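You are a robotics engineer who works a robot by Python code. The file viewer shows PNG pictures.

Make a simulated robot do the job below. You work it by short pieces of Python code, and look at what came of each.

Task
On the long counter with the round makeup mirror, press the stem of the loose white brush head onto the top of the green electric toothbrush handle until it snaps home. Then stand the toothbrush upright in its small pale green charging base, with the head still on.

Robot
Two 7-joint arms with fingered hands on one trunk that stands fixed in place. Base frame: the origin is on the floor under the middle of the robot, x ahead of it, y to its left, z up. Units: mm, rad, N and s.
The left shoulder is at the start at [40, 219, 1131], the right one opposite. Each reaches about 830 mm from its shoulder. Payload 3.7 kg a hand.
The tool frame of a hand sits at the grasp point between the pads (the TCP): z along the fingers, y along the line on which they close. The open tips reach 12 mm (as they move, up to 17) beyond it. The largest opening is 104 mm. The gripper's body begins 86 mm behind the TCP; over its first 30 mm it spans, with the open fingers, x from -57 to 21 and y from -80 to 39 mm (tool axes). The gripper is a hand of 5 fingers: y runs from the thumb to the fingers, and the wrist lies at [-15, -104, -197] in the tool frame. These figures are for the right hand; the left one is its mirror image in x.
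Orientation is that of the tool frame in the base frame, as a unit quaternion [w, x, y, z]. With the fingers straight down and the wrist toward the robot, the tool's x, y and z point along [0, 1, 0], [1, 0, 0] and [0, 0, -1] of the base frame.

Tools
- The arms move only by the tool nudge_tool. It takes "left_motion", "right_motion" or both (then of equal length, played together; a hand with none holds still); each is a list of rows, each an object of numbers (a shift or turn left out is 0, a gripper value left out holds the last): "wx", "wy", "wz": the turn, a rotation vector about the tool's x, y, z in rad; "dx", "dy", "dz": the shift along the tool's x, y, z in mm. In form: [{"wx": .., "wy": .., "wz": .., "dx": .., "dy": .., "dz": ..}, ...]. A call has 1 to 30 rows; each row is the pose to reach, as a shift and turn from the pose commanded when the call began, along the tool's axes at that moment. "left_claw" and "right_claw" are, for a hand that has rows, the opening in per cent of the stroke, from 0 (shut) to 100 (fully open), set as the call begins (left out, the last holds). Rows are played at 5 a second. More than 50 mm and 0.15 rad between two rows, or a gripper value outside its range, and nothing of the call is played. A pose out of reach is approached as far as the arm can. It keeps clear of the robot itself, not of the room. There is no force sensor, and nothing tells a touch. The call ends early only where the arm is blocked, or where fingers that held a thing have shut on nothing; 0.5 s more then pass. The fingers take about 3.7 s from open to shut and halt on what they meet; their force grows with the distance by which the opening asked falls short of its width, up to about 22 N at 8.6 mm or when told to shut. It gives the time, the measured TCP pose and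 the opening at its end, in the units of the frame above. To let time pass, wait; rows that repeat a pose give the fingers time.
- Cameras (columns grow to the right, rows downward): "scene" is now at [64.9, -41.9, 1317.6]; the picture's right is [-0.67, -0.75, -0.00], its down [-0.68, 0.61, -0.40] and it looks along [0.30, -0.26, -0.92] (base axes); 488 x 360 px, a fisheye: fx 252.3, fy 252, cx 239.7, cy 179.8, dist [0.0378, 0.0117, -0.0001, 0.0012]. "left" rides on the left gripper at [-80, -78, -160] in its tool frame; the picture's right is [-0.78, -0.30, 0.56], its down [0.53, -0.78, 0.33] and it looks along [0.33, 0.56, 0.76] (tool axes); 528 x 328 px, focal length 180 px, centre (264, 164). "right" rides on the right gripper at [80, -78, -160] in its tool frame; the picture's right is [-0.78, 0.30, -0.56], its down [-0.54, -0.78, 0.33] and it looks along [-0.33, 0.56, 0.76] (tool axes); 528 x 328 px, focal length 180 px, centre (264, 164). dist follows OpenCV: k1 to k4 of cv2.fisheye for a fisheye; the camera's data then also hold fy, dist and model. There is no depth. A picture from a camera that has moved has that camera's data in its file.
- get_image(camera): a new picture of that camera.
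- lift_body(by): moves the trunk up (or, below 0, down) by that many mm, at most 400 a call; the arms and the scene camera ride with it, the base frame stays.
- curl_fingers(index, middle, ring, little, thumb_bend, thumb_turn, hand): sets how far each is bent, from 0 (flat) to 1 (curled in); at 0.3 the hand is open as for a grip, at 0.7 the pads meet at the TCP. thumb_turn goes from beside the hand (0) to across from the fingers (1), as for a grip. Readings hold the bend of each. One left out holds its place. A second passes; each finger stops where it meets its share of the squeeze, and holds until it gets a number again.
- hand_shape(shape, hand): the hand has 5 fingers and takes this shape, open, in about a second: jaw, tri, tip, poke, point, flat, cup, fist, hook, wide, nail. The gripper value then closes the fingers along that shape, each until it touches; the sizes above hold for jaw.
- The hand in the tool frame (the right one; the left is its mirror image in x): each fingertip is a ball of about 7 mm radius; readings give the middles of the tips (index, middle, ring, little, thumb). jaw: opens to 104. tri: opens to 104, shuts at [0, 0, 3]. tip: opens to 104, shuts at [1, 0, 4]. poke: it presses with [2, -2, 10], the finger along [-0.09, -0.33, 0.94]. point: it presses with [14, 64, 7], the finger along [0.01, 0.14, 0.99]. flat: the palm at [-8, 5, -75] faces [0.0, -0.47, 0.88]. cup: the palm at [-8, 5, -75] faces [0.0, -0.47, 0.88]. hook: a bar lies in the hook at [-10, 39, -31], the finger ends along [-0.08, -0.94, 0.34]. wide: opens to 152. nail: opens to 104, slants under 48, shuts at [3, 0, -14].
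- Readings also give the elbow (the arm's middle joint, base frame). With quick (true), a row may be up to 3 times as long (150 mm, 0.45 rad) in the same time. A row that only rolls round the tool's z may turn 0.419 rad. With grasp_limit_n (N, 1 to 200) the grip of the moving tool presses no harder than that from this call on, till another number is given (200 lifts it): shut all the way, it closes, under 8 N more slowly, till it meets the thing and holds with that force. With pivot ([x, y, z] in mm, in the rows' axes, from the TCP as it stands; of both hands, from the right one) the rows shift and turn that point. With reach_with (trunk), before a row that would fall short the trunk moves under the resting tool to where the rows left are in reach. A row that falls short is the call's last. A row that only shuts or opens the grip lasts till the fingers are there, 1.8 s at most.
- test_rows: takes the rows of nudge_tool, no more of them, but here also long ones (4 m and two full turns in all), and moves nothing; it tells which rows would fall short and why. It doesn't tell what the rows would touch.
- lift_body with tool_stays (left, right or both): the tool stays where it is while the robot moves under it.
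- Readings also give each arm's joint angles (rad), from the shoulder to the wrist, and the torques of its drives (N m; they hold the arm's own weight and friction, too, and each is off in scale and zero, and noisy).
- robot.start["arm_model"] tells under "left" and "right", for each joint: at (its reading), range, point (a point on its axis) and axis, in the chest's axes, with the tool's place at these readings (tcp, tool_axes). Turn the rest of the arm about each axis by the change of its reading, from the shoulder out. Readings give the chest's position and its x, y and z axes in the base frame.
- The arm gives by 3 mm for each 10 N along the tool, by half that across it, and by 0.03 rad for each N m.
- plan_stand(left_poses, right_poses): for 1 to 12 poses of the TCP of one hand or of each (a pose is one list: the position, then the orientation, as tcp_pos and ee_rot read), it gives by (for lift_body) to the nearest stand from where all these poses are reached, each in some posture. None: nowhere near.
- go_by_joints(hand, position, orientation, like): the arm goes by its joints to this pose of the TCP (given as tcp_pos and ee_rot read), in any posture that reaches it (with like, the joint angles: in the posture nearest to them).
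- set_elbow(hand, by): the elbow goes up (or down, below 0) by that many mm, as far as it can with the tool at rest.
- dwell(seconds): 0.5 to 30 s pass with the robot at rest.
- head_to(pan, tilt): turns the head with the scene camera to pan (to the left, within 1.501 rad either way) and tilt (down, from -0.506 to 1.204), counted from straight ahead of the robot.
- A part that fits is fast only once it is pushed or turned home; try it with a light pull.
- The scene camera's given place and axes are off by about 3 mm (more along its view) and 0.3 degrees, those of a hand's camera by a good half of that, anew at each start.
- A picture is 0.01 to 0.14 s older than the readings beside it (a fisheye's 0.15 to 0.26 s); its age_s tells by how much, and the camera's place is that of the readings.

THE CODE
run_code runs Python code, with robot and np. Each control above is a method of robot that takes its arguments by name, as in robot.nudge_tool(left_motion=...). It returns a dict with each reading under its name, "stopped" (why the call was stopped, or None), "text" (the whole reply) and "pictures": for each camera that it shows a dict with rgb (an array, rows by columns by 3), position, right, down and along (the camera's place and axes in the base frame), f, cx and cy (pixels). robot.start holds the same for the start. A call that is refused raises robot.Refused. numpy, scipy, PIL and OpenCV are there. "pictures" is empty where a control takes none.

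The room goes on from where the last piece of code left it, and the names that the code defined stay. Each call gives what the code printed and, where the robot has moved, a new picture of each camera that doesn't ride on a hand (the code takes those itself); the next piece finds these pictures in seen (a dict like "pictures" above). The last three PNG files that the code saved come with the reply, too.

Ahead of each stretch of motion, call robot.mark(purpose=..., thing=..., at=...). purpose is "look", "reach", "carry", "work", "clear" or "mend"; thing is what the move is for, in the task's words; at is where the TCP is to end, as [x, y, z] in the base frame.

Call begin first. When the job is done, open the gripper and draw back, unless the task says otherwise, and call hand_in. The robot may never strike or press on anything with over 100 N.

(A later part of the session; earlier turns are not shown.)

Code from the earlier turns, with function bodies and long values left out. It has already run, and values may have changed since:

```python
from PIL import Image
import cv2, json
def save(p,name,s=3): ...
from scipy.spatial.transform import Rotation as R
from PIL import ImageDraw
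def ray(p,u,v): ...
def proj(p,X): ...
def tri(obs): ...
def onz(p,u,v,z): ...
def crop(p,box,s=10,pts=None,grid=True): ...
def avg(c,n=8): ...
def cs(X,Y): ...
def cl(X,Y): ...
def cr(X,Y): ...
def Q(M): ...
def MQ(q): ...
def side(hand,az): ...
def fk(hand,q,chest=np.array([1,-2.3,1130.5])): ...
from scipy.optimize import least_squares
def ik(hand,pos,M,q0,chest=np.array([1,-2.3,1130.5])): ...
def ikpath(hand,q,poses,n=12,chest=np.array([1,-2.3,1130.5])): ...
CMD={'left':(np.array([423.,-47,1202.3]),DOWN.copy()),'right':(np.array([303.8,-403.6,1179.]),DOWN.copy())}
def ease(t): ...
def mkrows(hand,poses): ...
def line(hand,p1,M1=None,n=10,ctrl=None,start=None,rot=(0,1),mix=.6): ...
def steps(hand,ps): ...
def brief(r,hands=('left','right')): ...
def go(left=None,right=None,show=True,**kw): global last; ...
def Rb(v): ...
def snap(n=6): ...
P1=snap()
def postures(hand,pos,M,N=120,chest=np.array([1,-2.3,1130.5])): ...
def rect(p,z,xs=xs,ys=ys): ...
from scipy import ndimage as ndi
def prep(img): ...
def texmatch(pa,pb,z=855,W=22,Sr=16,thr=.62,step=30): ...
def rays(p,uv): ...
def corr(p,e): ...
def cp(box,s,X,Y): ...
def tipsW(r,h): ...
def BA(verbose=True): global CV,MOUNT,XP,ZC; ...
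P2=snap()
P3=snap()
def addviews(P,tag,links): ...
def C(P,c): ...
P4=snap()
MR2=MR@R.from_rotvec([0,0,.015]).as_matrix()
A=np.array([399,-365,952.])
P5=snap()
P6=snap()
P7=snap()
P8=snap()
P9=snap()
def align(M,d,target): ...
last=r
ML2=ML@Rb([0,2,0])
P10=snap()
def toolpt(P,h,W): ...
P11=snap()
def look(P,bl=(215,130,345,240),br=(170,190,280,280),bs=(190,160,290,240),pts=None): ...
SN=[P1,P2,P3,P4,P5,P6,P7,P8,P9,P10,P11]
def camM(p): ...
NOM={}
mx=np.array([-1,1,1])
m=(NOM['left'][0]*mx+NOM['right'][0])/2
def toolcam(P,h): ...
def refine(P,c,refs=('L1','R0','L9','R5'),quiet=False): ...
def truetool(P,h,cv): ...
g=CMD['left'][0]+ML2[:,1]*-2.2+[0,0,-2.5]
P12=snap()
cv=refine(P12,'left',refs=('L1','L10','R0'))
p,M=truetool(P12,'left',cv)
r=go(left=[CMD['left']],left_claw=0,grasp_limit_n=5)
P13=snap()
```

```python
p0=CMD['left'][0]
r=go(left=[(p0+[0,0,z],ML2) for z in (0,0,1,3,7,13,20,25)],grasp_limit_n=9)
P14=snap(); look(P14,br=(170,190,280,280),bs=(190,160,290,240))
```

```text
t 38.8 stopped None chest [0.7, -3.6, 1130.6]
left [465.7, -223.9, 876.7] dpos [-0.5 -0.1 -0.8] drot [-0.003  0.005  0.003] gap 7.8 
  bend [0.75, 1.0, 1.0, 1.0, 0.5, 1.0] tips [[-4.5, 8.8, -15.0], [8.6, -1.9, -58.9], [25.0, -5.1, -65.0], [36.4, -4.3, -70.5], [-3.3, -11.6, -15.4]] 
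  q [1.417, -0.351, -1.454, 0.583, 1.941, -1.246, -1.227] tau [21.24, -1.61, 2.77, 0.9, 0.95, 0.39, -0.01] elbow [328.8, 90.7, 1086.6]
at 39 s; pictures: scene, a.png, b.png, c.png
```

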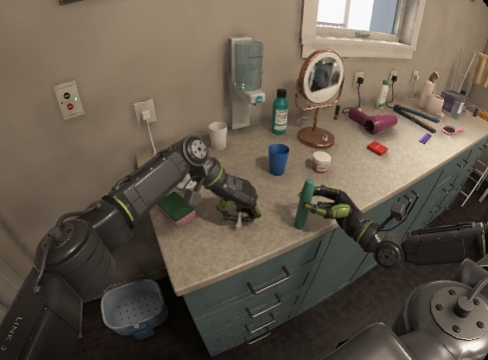

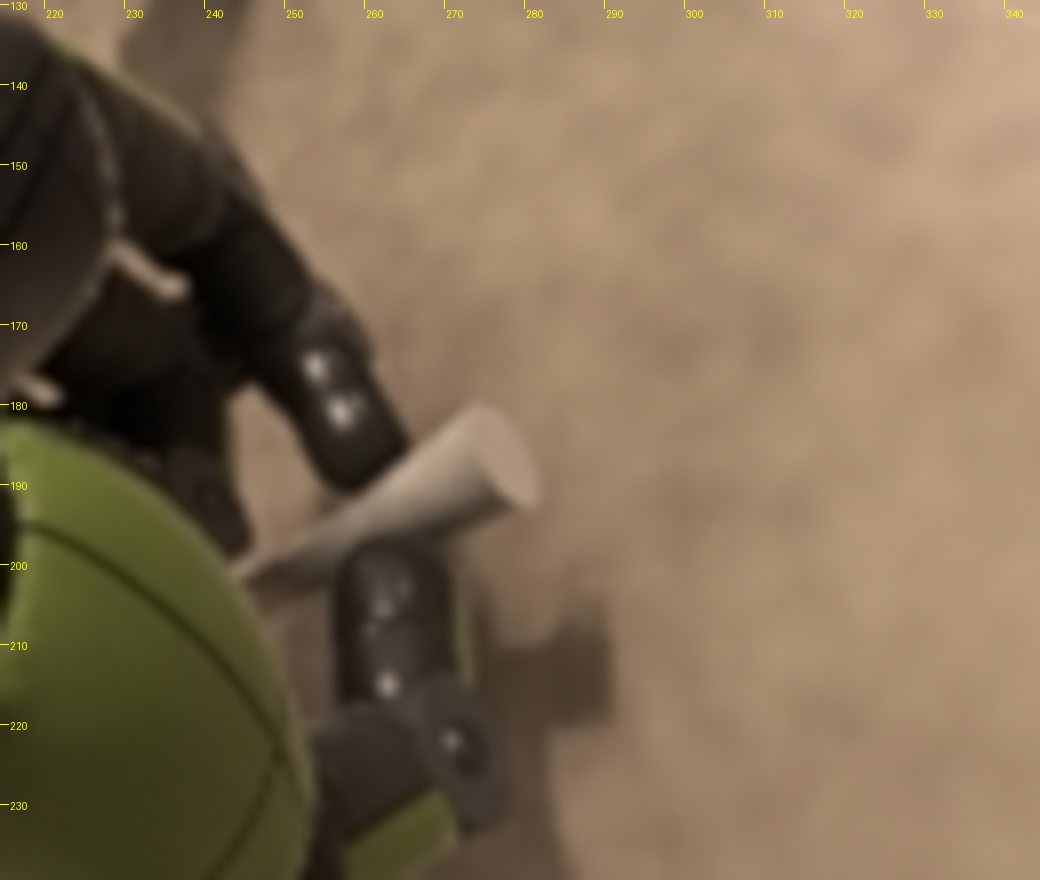

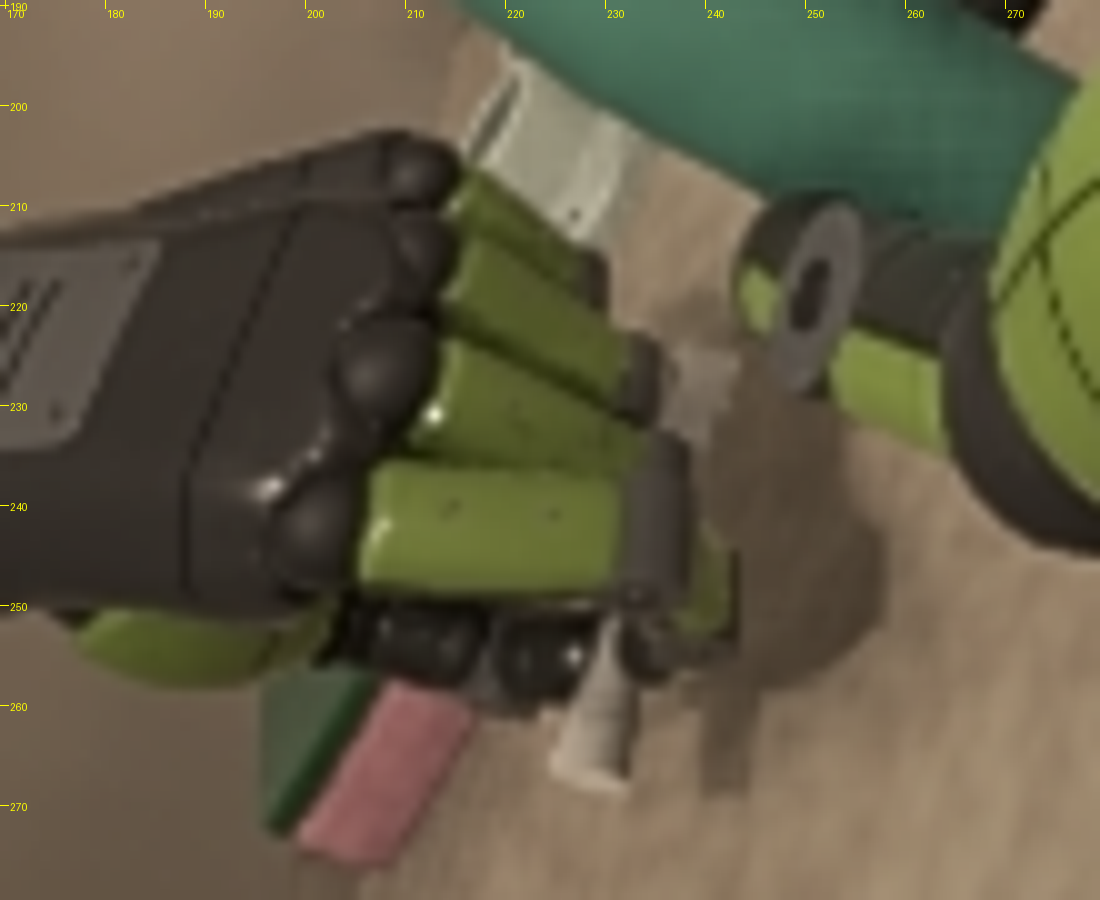

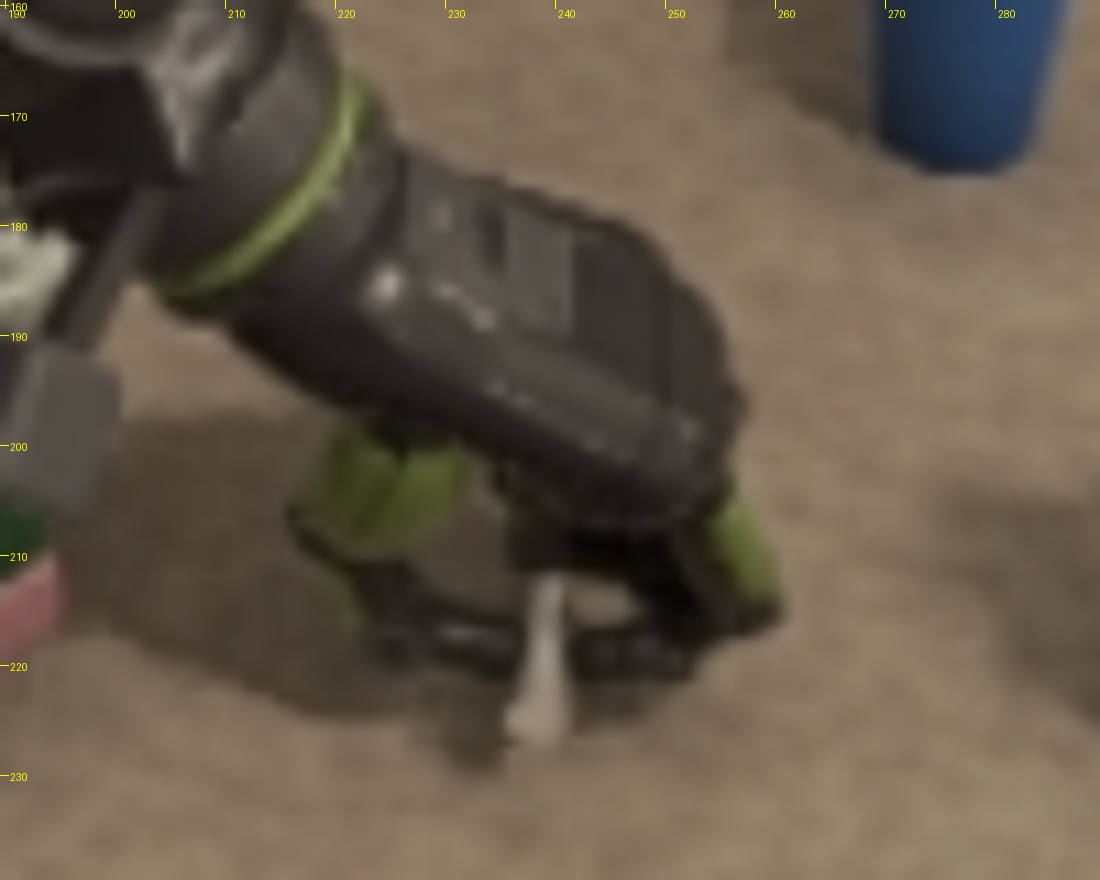

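```python
A2=np.array([470,-345,952.]); TOP=A2+[.3,2.5,58.2]
MA=side('right',-38)@Rb([0,2,0]); STt=np.array([-22.5,-1.8,-13.])
hov=TOP+[0,0,20]-MA@STt
N=24
pl=line('left',hov,MA,n=N,ctrl=[[466,-224,1000],[468,-250,1075]],rot=(.1,.95))
pr=[CMD['right']]*8+line('right',A2,MR2,n=14,ctrl=[A+[0,0,16],A2+[0,0,16]])+[(A2,MR2)]*2
print(steps('left',pl),robot.test_rows(left_motion=mkrows('left',pl+[(hov-[0,0,35],MA)]),right_motion=mkrows('right',pr+pr[-1:]))['text'].split('\n')[0])
robot.mark(purpose="carry",thing="white brush head",at=hov.round().tolist())
r=go(left=pl,right=pr)
P15=snap(); look(P15,bl=(215,110,365,240),br=(130,100,290,240),bs=(220,110,360,230))
```

```text
(np.float64(14.002573924298588), 0.10064676093021029) every row is in reach
t 44.6 stopped None chest [0.9, -3.4, 1130.9]
left [478.2, -351.2, 1052.3] dpos [-0.6  0.2 -0.8] drot [ 0.001 -0.003 -0.001] gap 6.9 
  bend [0.75, 1.0, 1.0, 1.0, 0.5, 1.0] tips [[-4.6, 9.3, -13.9], [8.6, -1.9, -58.9], [25.0, -5.1, -65.0], [36.4, -4.3, -70.5], [-2.3, -12.9, -15.2]] 
  q [1.216, -0.182, -1.388, 1.328, 0.274, -0.18, -0.71] tau [18.71, -2.87, 4.46, 3.43, -0.17, 0.99, 0.04] elbow [331.9, 140.5, 1027.7]
right [469.9, -344.2, 952.7] dpos [-0.1  0.8  0.7] drot [ 0.007 -0.001 -0.002] gap 18.3 
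  bend [0.63, 0.63, 1.0, 1.0, 0.6, 1.0] tips [[9.9, 15.4, 4.3], [-8.7, 16.4, 3.7], [-24.8, -4.4, -65.2], [-35.8, -5.5, -69.8], [1.3, -20.8, 3.1]] 
  q [1.33, 1.567, -2.04, 2.026, 1.775, 0.698, 1.133] tau [5.17, 3.99, 6.41, 2.05, -0.2, 1.04, -0.04] elbow [53.4, -536.4, 1115.8]
at 45 s; pictures: scene, a.png, b.png, c.png
```

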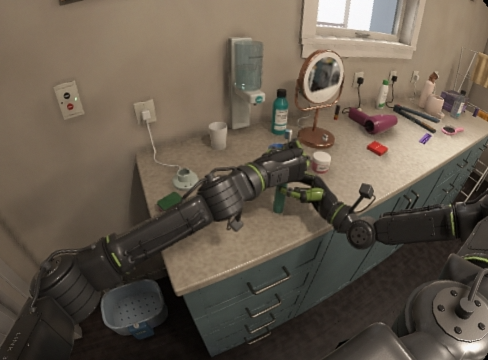

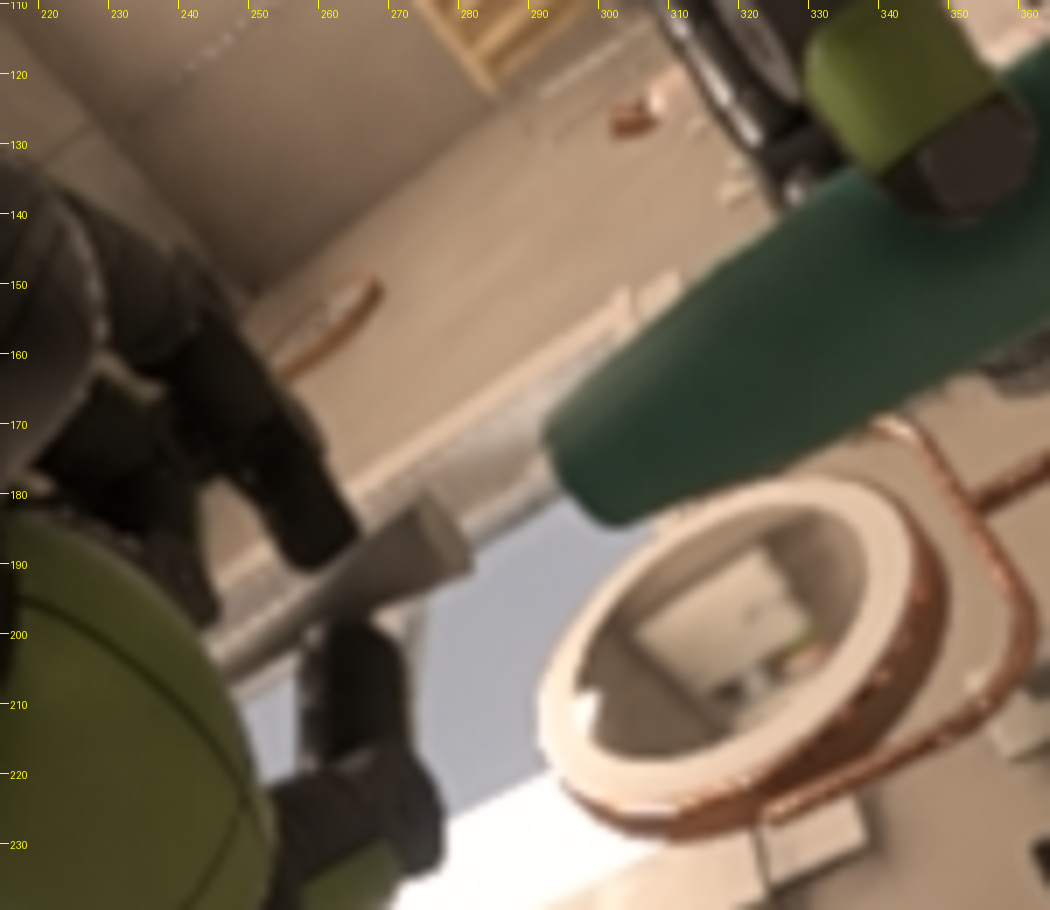

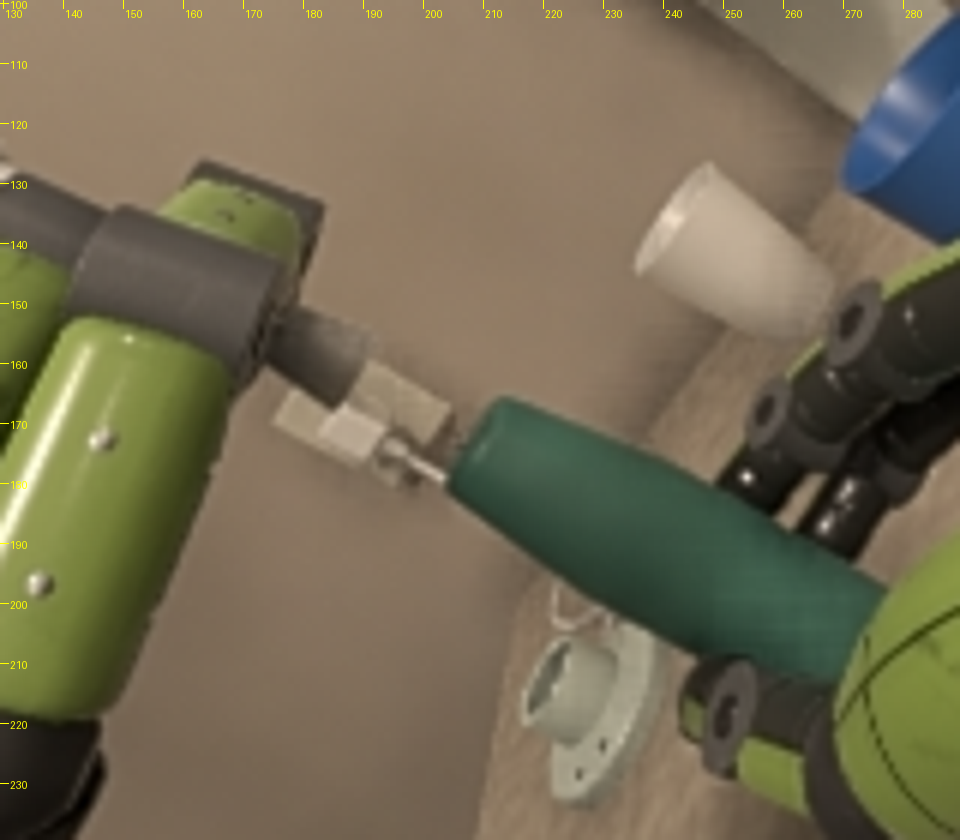

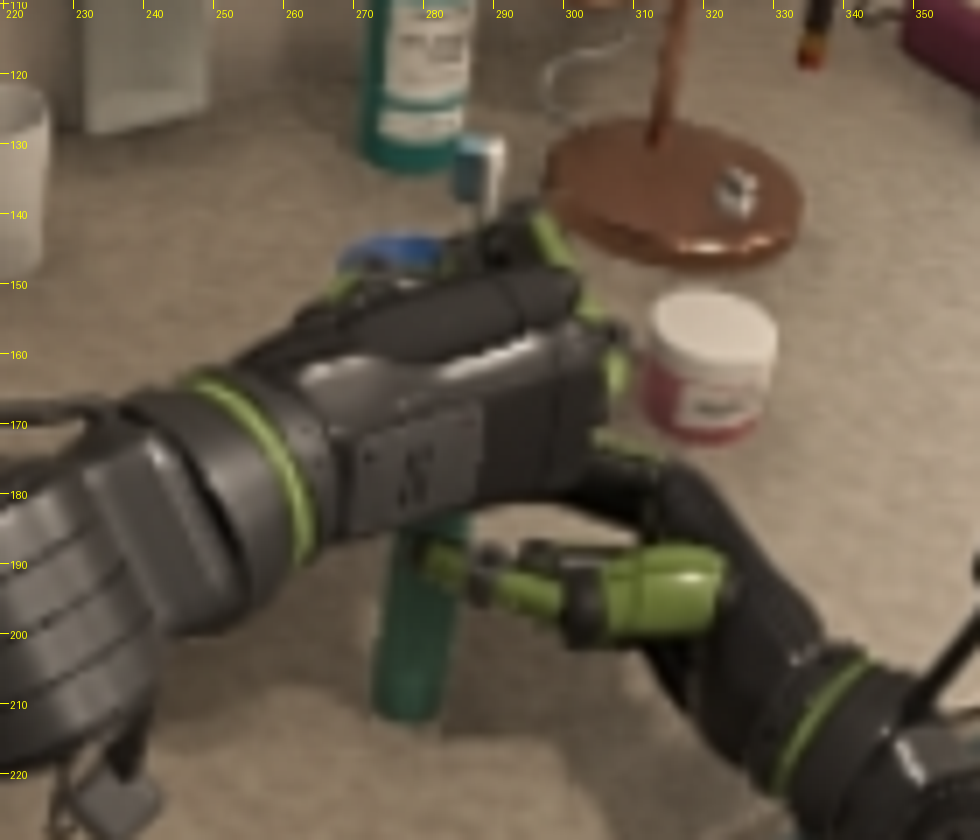

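```python
def upview(p,c,w=25,z0=-40,z1=100,s=8,gamma=.75,grid=True):
    c=np.array(c,float); d=c-p['position']; d[2]=0; d/=np.linalg.norm(d); e=np.cross(d,[0,0,1.])
    a=(np.arange(2*w*s)+.5)/s-w; z=z1-(np.arange((z1-z0)*s)+.5)/s
    Z,Aa=np.meshgrid(z,a,indexing='ij'); W=c+Aa.reshape(-1,1)*e+Z.reshape(-1,1)*[0,0,1.]
    uv=proj(p,W).reshape(*Z.shape,2).astype(np.float32)
    img=cv2.remap(p['rgb'].astype(np.float32),uv[...,0],uv[...,1],cv2.INTER_CUBIC)
    if not grid: return img,a,z,e
    im=Image.fromarray((255*(np.clip(img,0,255)/255)**gamma).astype(np.uint8)); dr=ImageDraw.Draw(im)
    for zz in range(-300,301,10):
        if z0<zz<z1:
            dr.text((2,(z1-zz)*s-5),str(zz),fill='yellow')
            for aa in range(-(w//10)*10,w,10): X=(aa+w)*s;Y=(z1-zz)*s; dr.ellipse([X-1,Y-1,X+1,Y+1],fill='red' if aa==0 else 'yellow')
    dr.text((40,2),'right='+str(e.round(2)),fill='cyan')
    return im
def hcat(ims):
    o=Image.new('RGB',(sum(i.width for i in ims),max(i.height for i in ims)));x=0
    for i in ims: o.paste(i,(x,0)); x+=i.width
    return o
def green_edges(p,c,zs,w=25):
    img,a,z,e=upview(p,c,w,int(min(zs))-3,int(max(zs))+3,8,grid=False); out=[]
    for zz in zs:
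        i=np.argmin(abs(z-zz)); row=img[i-8:i+8].mean(0); g=row[:,1]-row[:,0]; ok=(g>2)&(row[:,2]>row[:,0]-8)
        lab,n=ndi.label(ok)
        if n==0: continue
        k=np.argmax(np.bincount(lab)[1:])+1; idx=np.where(lab==k)[0]; ed=[]
        gr=np.linalg.norm(ndi.gaussian_filter1d(row,3,axis=0,order=1),axis=1)
        for j in (idx[0],idx[-1]):
            lo=max(j-16,0); ed.append(a[lo+np.argmax(gr[lo:j+17])])
        out.append((zz,round((ed[0]+ed[1])/2,2),round(ed[1]-ed[0],1)))
    return np.array(out)
hcat([upview(C(P15,c),TOP) for c in ('left','right','scene')]).save('a.png')
for c in ('left','right'): print(c,green_edges(C(P15,c),TOP,[-5,-10,-20,-30,-40,-80,-100,-120,-140]).tolist())
```

```text
left [[-5.0, -1.88, 17.9], [-10.0, -1.88, 19.4], [-20.0, -2.0, 23.6], [-30.0, -1.62, 26.1], [-40.0, -1.56, 26.2], [-80.0, -1.88, 27.9], [-100.0, -1.88, 28.6], [-120.0, -1.94, 29.0], [-140.0, -2.44, 28.5]]
right [[-5.0, -1.56, 19.5], [-10.0, -1.5, 20.9], [-20.0, -1.56, 23.8], [-30.0, -1.38, 26.4], [-40.0, -1.19, 27.0], [-140.0, -11.31, 8.0]]
at 45 s; pictures: a.png
```

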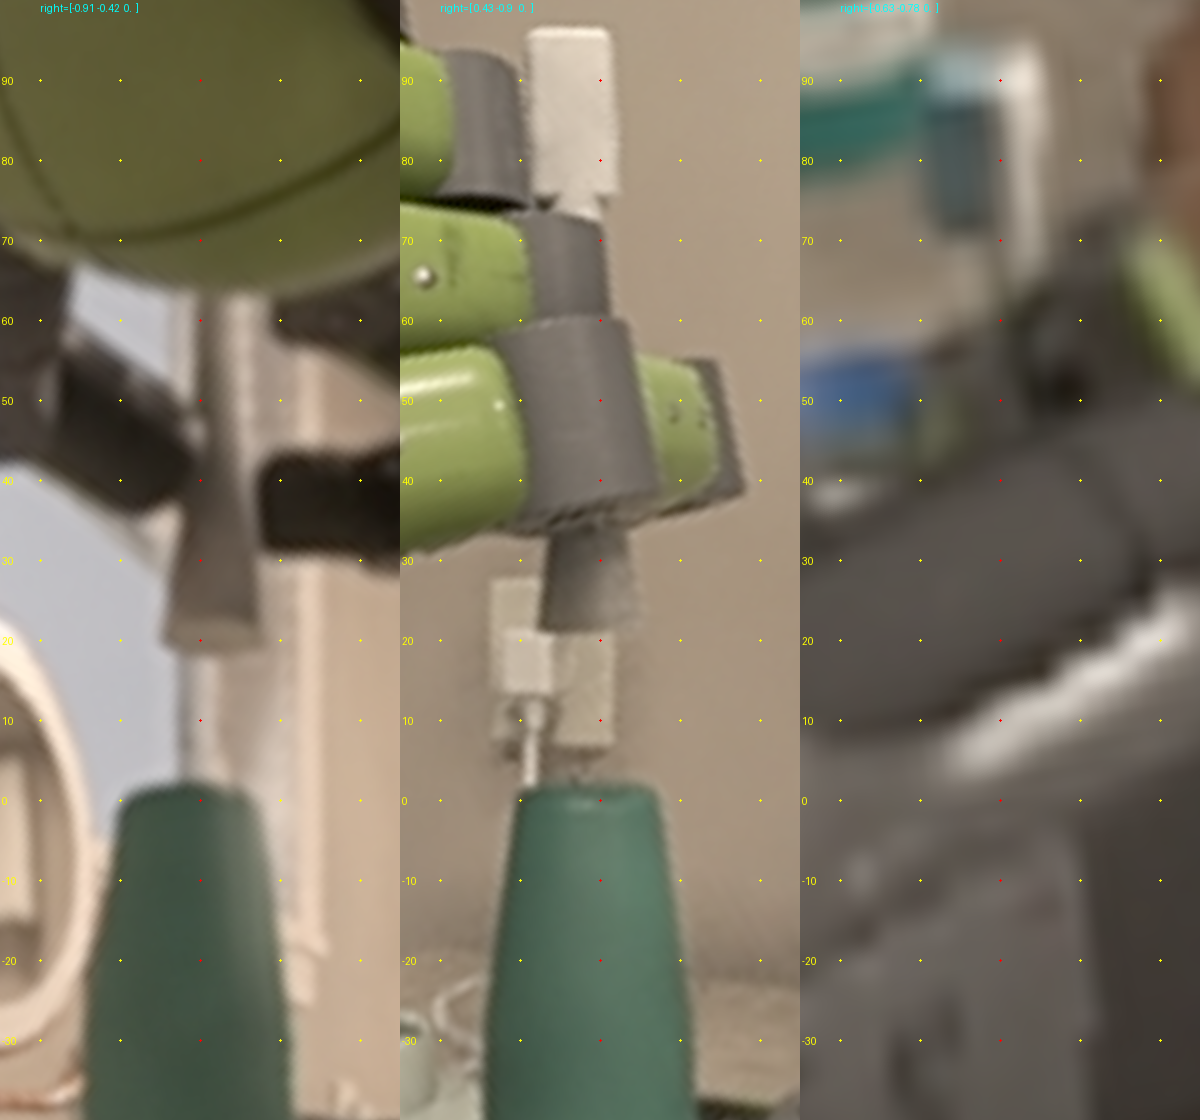

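```python
eL=np.array([-.91,-.42,0]); eR=np.array([.43,-.9,0]); UP=np.array([0,0,1.])
def adjust(dl=0,dr=0,dz=0,tl=0,tr=0):
    p,M=CMD['left']; s=p+M@STt
    M2=R.from_rotvec(np.cross(UP,np.radians(tl)*eL+np.radians(tr)*eR)).as_matrix()@M
    return s+dl*eL+dr*eR+dz*UP-M2@STt,M2
p,M=adjust(-3.4,-.15,-16,-1.9,1.7)
r=go(left=line('left',p,M,n=6))
TOP=TOP-1.8*eL-1.5*eR+[0,0,.8]
def chk(n=8):
    P=snap(n); hcat([upview(C(P,c),TOP,z0=-30,z1=85) for c in ('left','right','scene')]).save('a.png'); return P
P16=chk()
```

```text
t 46.0 stopped None chest [0.9, -3.4, 1130.9]
left [481.2, -350.3, 1036.9] dpos [-1.6 -0.1  0.3] drot [-0.    -0.006  0.001] gap 6.9 
  bend [0.75, 1.0, 1.0, 1.0, 0.5, 1.0] tips [[-4.6, 9.3, -13.9], [8.6, -1.9, -58.9], [25.0, -5.1, -65.0], [36.4, -4.3, -70.5], [-2.3, -12.9, -15.2]] 
  q [1.216, -0.18, -1.412, 1.302, 0.298, -0.162, -0.693] tau [18.13, -3.19, 4.44, 2.94, -0.22, 1.04, 0.0] elbow [331.3, 141.2, 1026.0]
at 46 s; pictures: scene, a.png
```

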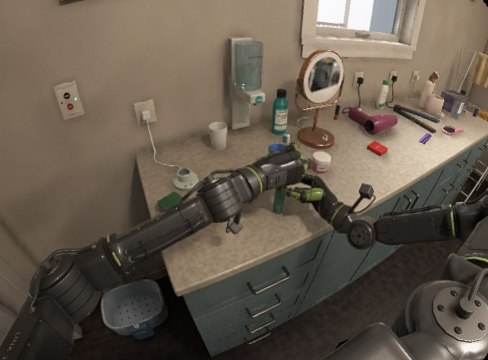

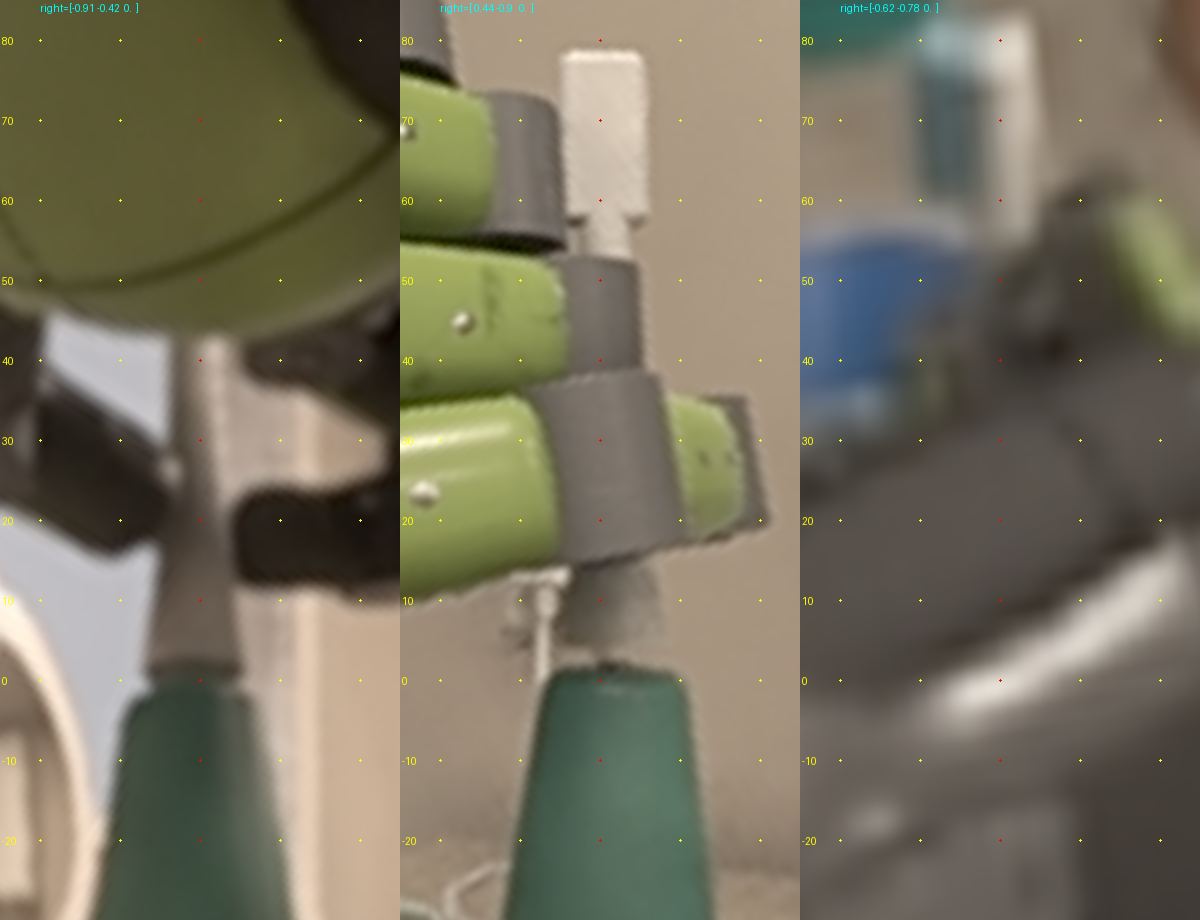

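```python
def jac(h,r):
    q=np.array(r[h+'_joint angles']); p0=fk(h,q)[0]
    return np.stack([(fk(h,q+np.eye(7)[i]*1e-4)[0]-p0)/1e-4/1000 for i in range(7)],1)
def force(h,r,r0):
    J=jac(h,r); dt=np.array(r[h+'_joint torques'])-r0[h+'_joint torques']; w=1/np.array([.6,.6,.35,.45,.06,.06,.04])
    return -np.linalg.lstsq(J.T*w[:,None],dt*w,rcond=None)[0].round(1)
r0=last
p,M=adjust(-.4,.35,-6.5)
robot.mark(purpose="work",thing="white brush head",at=p.round().tolist())
r=go(left=line('left',p,M,n=5)); print('F left',force('left',r,r0),'F right',force('right',r,r0))
P17=chk()
```

```text
t 47.6 stopped None chest [0.5, -3.2, 1130.9]
left [481.0, -350.9, 1033.0] dpos [-2.3 -0.6  2.9] drot [-0.001  0.001 -0.002] gap 6.6 
  bend [0.75, 1.0, 1.0, 1.0, 0.5, 1.0] tips [[-2.7, 9.3, -13.8], [8.6, -1.9, -58.9], [25.0, -5.1, -65.0], [36.4, -4.3, -70.5], [-2.3, -12.9, -15.2]] 
  q [1.215, -0.182, -1.419, 1.295, 0.302, -0.15, -0.691] tau [15.16, -2.04, 2.48, 1.46, 0.33, 0.16, 0.27] elbow [329.8, 141.5, 1026.4]
F left [ 0.4 -0.1  6.5] F right [-2.4 -0.9 -2.5]
at 48 s; pictures: scene, a.png
```

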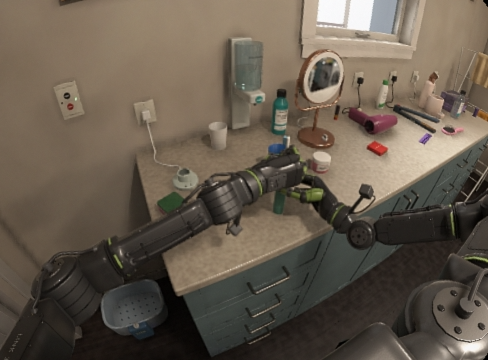

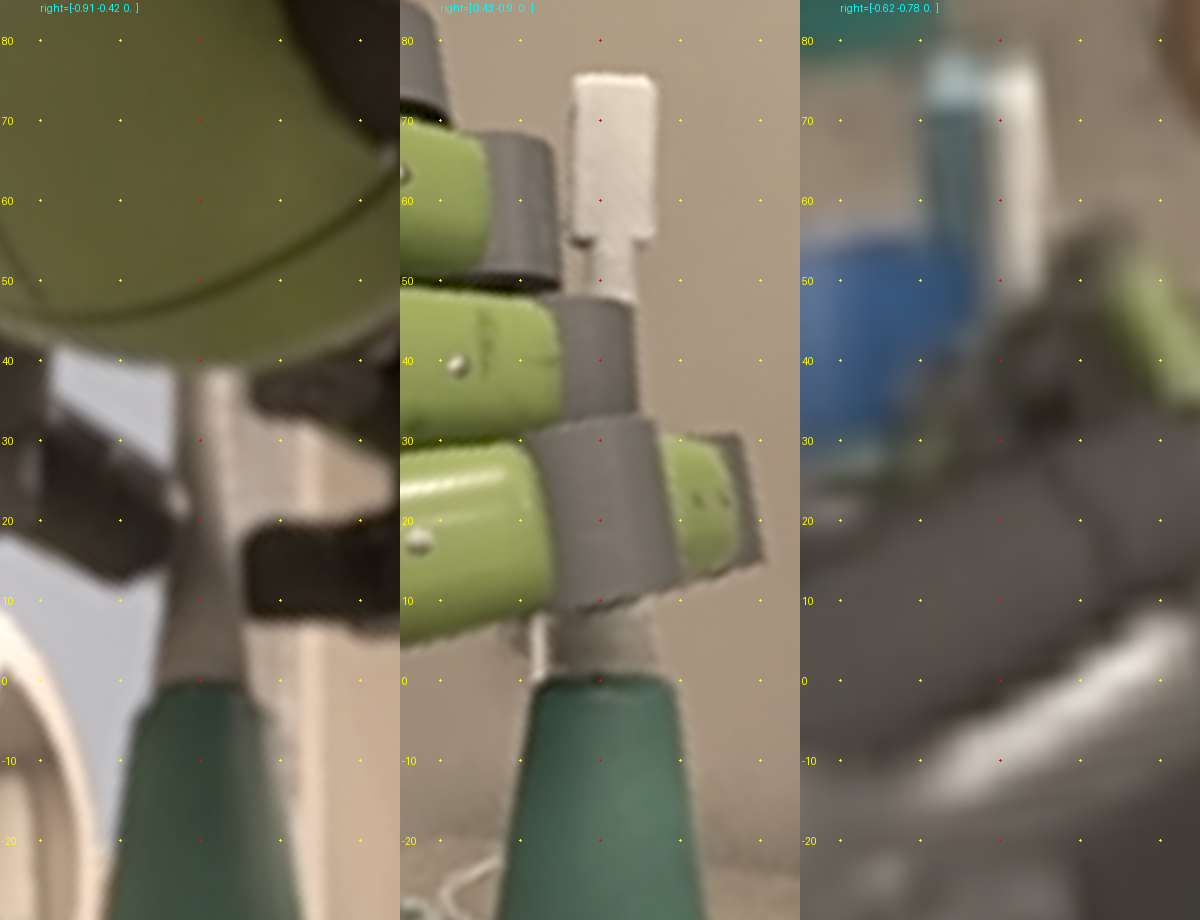

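```python
p,M=adjust(0,0,-3)
r=go(left=line('left',p,M,n=3)); print('F left',force('left',r,r0),'F right',force('right',r,r0))
P18=chk()
```

```text
t 48.3 stopped None chest [0.6, -3.3, 1131.3]
left [480.0, -351.0, 1032.8] dpos [-3.3 -0.7  5.7] drot [ 0.002 -0.001 -0.006] gap 6.6 
  bend [0.75, 1.0, 1.0, 1.0, 0.5, 1.0] tips [[-2.3, 9.6, -13.8], [8.6, -1.9, -58.9], [25.0, -5.1, -65.0], [36.4, -4.3, -70.5], [-1.3, -13.2, -14.7]] 
  q [1.211, -0.182, -1.419, 1.292, 0.3, -0.145, -0.691] tau [12.63, -2.0, 1.29, 0.48, 0.53, -0.51, 0.33] elbow [327.2, 143.5, 1027.0]
F left [-2.1  3.5 10.3] F right [-0.9 -1.2 -3.6]
at 48 s; pictures: scene, a.png
```

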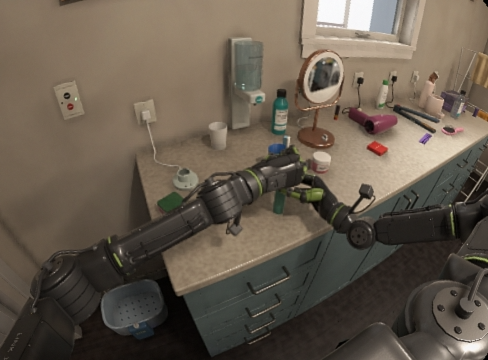

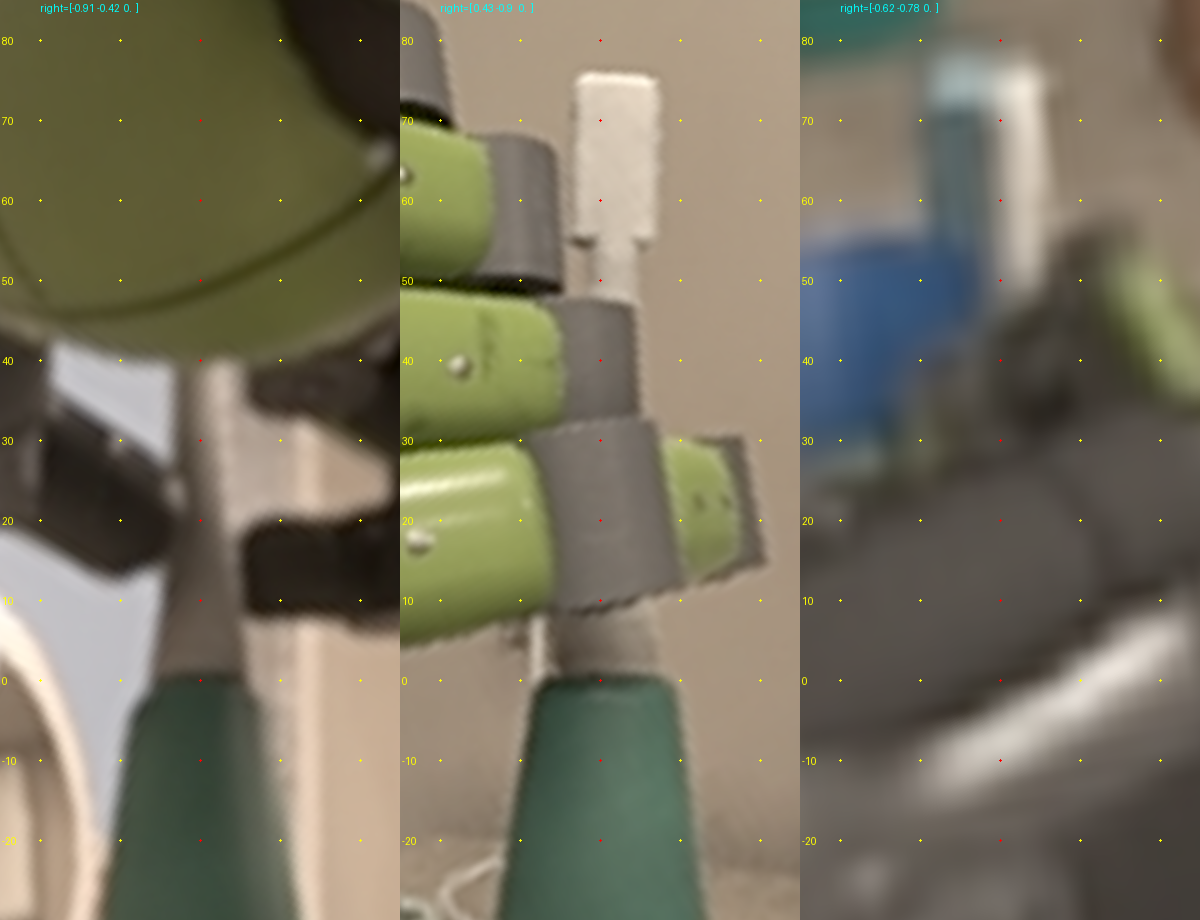

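```python
p,M=adjust(0,-.3,-2.7)
r=go(left=line('left',p,M,n=3)); print('F left',force('left',r,r0),'F right',force('right',r,r0))
P19=chk()
def headtop(P):
    p=dict(C(P15,'right')); p['rgb']=P['right']['rgb']
    img,a,z,e=upview(p,TOP,12,-10,100,8,grid=False); col=img[:,(a>-2)&(a<4)].mean(1)
    g=ndi.gaussian_filter1d(col.sum(1),3,order=1); i=np.argmax(g*(z>60))
    cs_=img[:,(abs(a)>4)&(abs(a)<7)].mean(1); g2=ndi.gaussian_filter1d(cs_[:,1]-cs_[:,0],3,order=1); j=np.argmax(g2*(z<6))
    return z[i],z[j],z[i]-z[j]
print([headtop(P) for P in (P16,P17,P18,P19)])
```

```text
t 49.0 stopped None chest [0.4, -3.1, 1131.3]
left [480.7, -350.3, 1030.6] dpos [-2.5 -0.3  6.2] drot [ 0.    -0.001 -0.004] gap 6.7 
  bend [0.75, 1.0, 1.0, 1.0, 0.5, 1.0] tips [[-2.3, 9.6, -13.8], [8.6, -1.9, -58.9], [25.0, -5.1, -65.0], [36.4, -4.3, -70.5], [-1.3, -13.2, -14.7]] 
  q [1.21, -0.18, -1.419, 1.292, 0.298, -0.143, -0.693] tau [10.96, -1.37, 0.81, 0.71, 0.6, -0.83, 0.38] elbow [331.1, 144.4, 1024.6]
F left [-1.   0.6 11.9] F right [-2.6 -0.8 -3.7]
[(np.float64(78.5625), np.float64(0.9375), np.float64(77.625)), (np.float64(76.0625), np.float64(0.1875), np.float64(75.875)), (np.float64(76.0625), np.float64(-0.0625), np.float64(76.125)), (np.float64(76.0625), np.float64(-0.0625), np.float64(76.125))]
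at 49 s; pictures: scene, a.png
```

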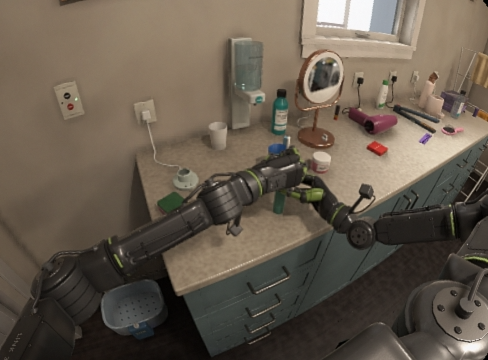

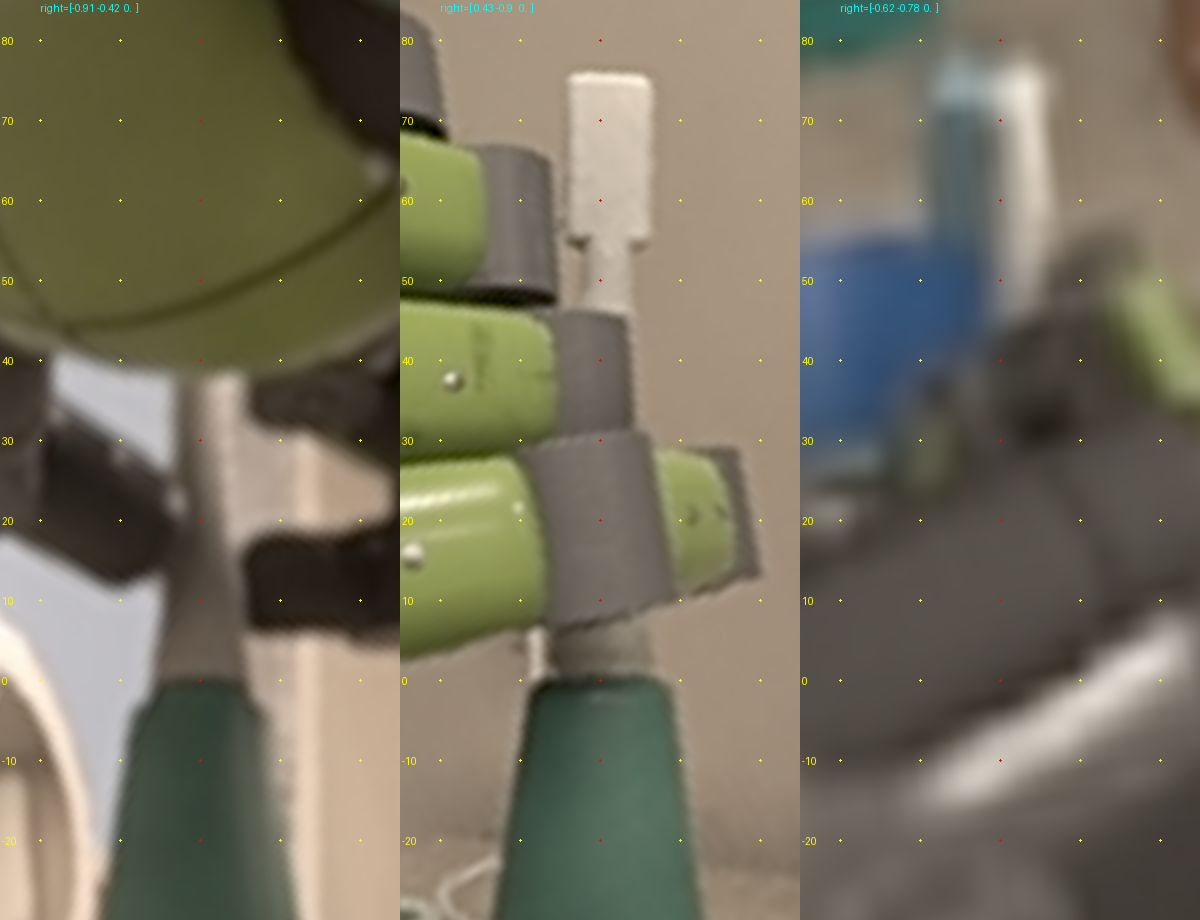

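```python
p,M=adjust(0,0,9.8)
robot.mark(purpose="work",thing="white brush head",at=p.round().tolist())
r=go(left=line('left',p,M,n=5)); print('F left',force('left',r,r0),'F right',force('right',r,r0))
P20=chk(); print(headtop(P20))
```

```text
t 50.3 stopped None chest [0.5, -3.0, 1130.4]
left [481.4, -350.2, 1033.0] dpos [-1.8 -0.2 -1.2] drot [ 0.005  0.001 -0.003] gap 6.8 
  bend [0.75, 1.0, 1.0, 1.0, 0.5, 1.0] tips [[-2.8, 9.1, -13.7], [8.6, -1.9, -58.9], [25.0, -5.1, -65.0], [36.4, -4.3, -70.5], [-2.3, -13.6, -15.4]] 
  q [1.223, -0.178, -1.421, 1.3, 0.305, -0.159, -0.684] tau [17.69, -2.54, 4.13, 3.24, -0.08, 0.9, 0.08] elbow [331.1, 143.2, 1031.3]
F left [ 2.1 -3.8  1.1] F right [-0.1 -0.  -0.4]
(np.float64(76.0625), np.float64(0.1875), np.float64(75.875))
at 50 s; pictures: scene, a.png
```

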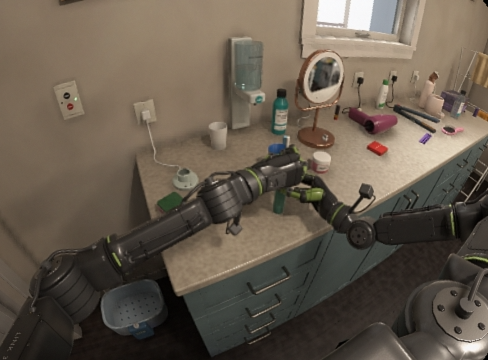

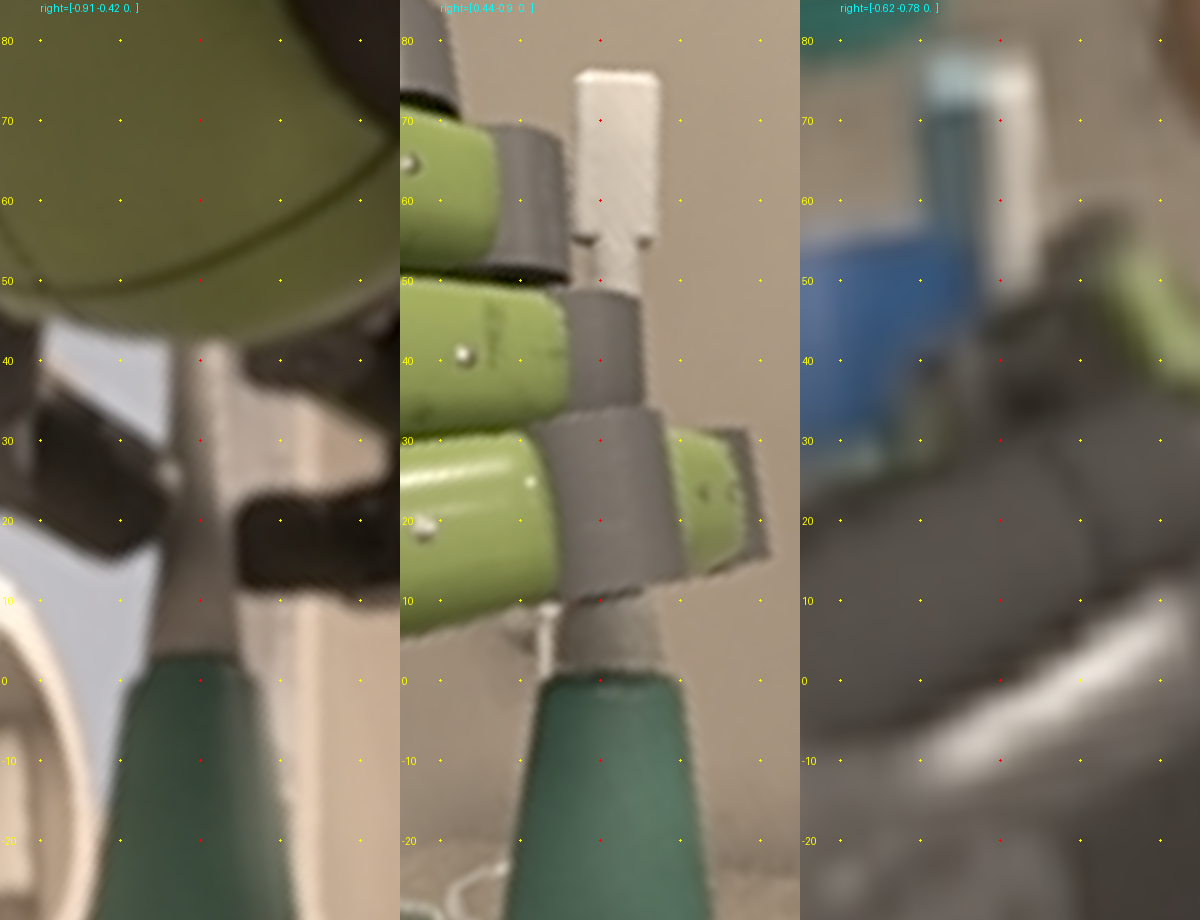

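```python
p,M=adjust(0,0,3.2)
r=go(left=line('left',p,M,n=3)); print('F left',force('left',r,r0),'F right',force('right',r,r0))
P21=chk(); print(headtop(P21)); brief(r,['right'])
```

```text
t 51.2 stopped None chest [0.5, -2.9, 1130.4]
left [483.4, -350.2, 1034.9] dpos [ 0.2 -0.2 -2.5] drot [ 0.005 -0.001  0.   ] gap 6.8 
  bend [0.75, 1.0, 1.0, 1.0, 0.5, 1.0] tips [[-4.3, 9.1, -13.9], [8.6, -1.9, -58.9], [25.0, -5.1, -65.0], [36.4, -4.3, -70.5], [-2.6, -13.1, -15.2]] 
  q [1.227, -0.178, -1.421, 1.299, 0.307, -0.159, -0.684] tau [19.99, -4.02, 5.47, 4.75, -0.46, 1.48, -0.02] elbow [330.8, 144.9, 1029.5]
F left [ 1.9 -2.8 -2.9] F right [-0.2  0.7  3.2]
(np.float64(75.5625), np.float64(0.3125), np.float64(75.25))
t 51.2 stopped None chest [0.5, -2.9, 1130.4]
right [470.1, -344.4, 952.2] dpos [0.1 0.6 0.2] drot [ 0.001 -0.002 -0.003] gap 19.9 
  bend [0.63, 0.63, 1.0, 1.0, 0.6, 1.0] tips [[8.0, 16.1, 3.5], [-8.7, 16.4, 3.7], [-24.8, -4.4, -65.2], [-35.8, -5.5, -69.8], [0.3, -20.0, 3.1]] 
  q [1.332, 1.569, -2.039, 2.026, 1.775, 0.698, 1.131] tau [4.47, 4.04, 5.14, 1.06, -0.03, 0.52, -0.08] elbow [54.8, -535.2, 1121.3]
at 51 s; pictures: scene, a.png
```

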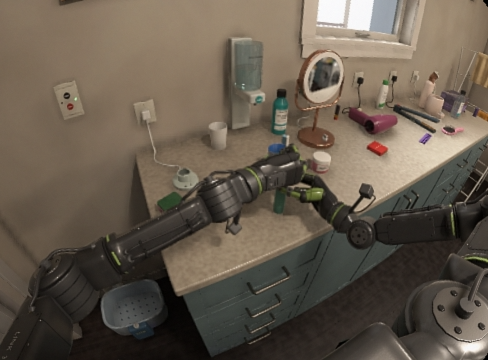

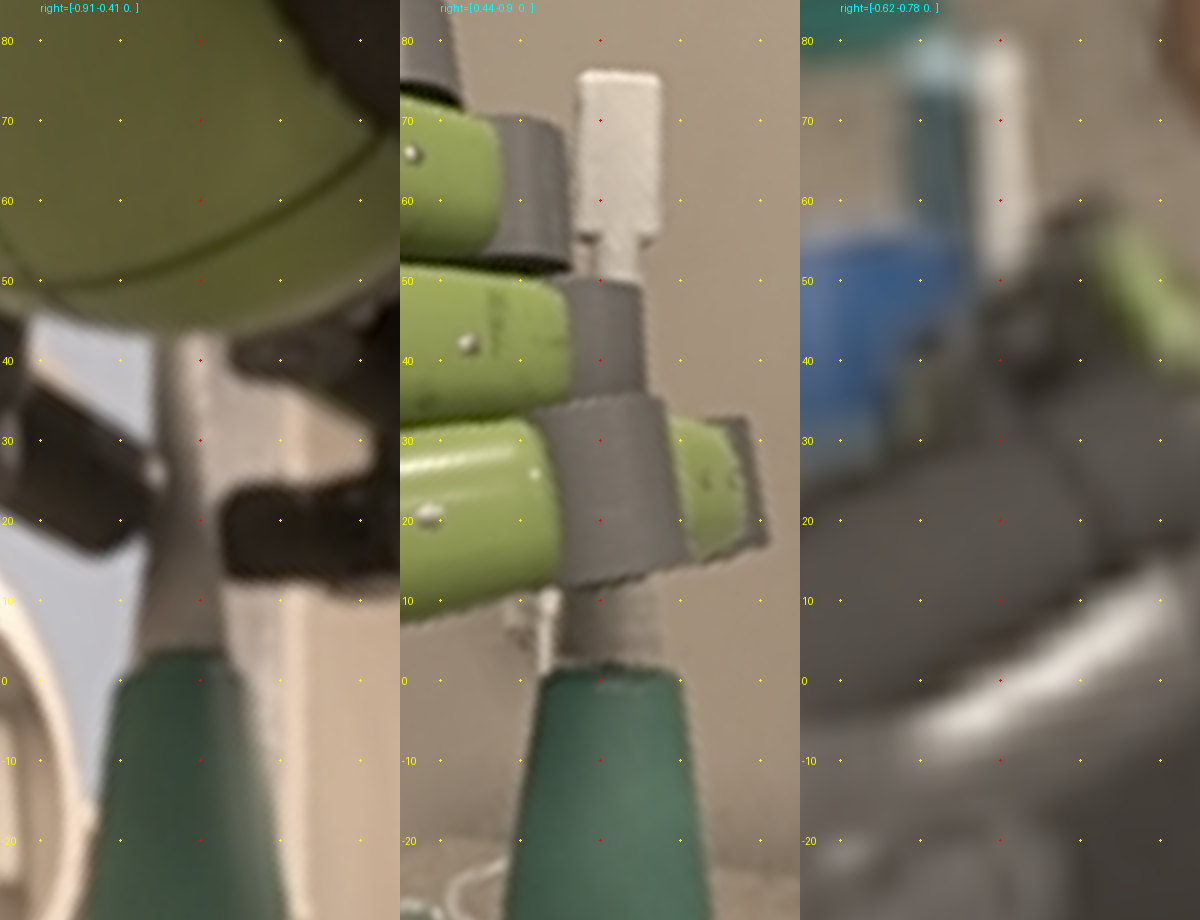

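```python
p,M=adjust(0,0,2.4)
r=go(left=line('left',p,M,n=2)); print('F left',force('left',r,r0),'F right',force('right',r,r0))
P22=chk(); print(headtop(P22))
```

```text
t 52.1 stopped None chest [0.5, -3.0, 1130.4]
left [482.8, -349.8, 1037.4] dpos [-0.4  0.2 -2.4] drot [ 0.005 -0.001 -0.003] gap 6.8 
  bend [0.75, 1.0, 1.0, 1.0, 0.5, 1.0] tips [[-4.3, 9.1, -13.9], [8.6, -1.9, -58.9], [25.0, -5.1, -65.0], [36.4, -4.3, -70.5], [-4.0, -12.6, -15.4]] 
  q [1.232, -0.178, -1.419, 1.304, 0.309, -0.161, -0.682] tau [22.0, -3.53, 6.45, 5.25, -0.58, 2.08, -0.13] elbow [332.0, 141.5, 1030.6]
F left [ 4.4 -6.7 -6.3] F right [0.4 1.3 5.5]
(np.float64(75.8125), np.float64(0.4375), np.float64(75.375))
at 52 s; pictures: scene, a.png
```

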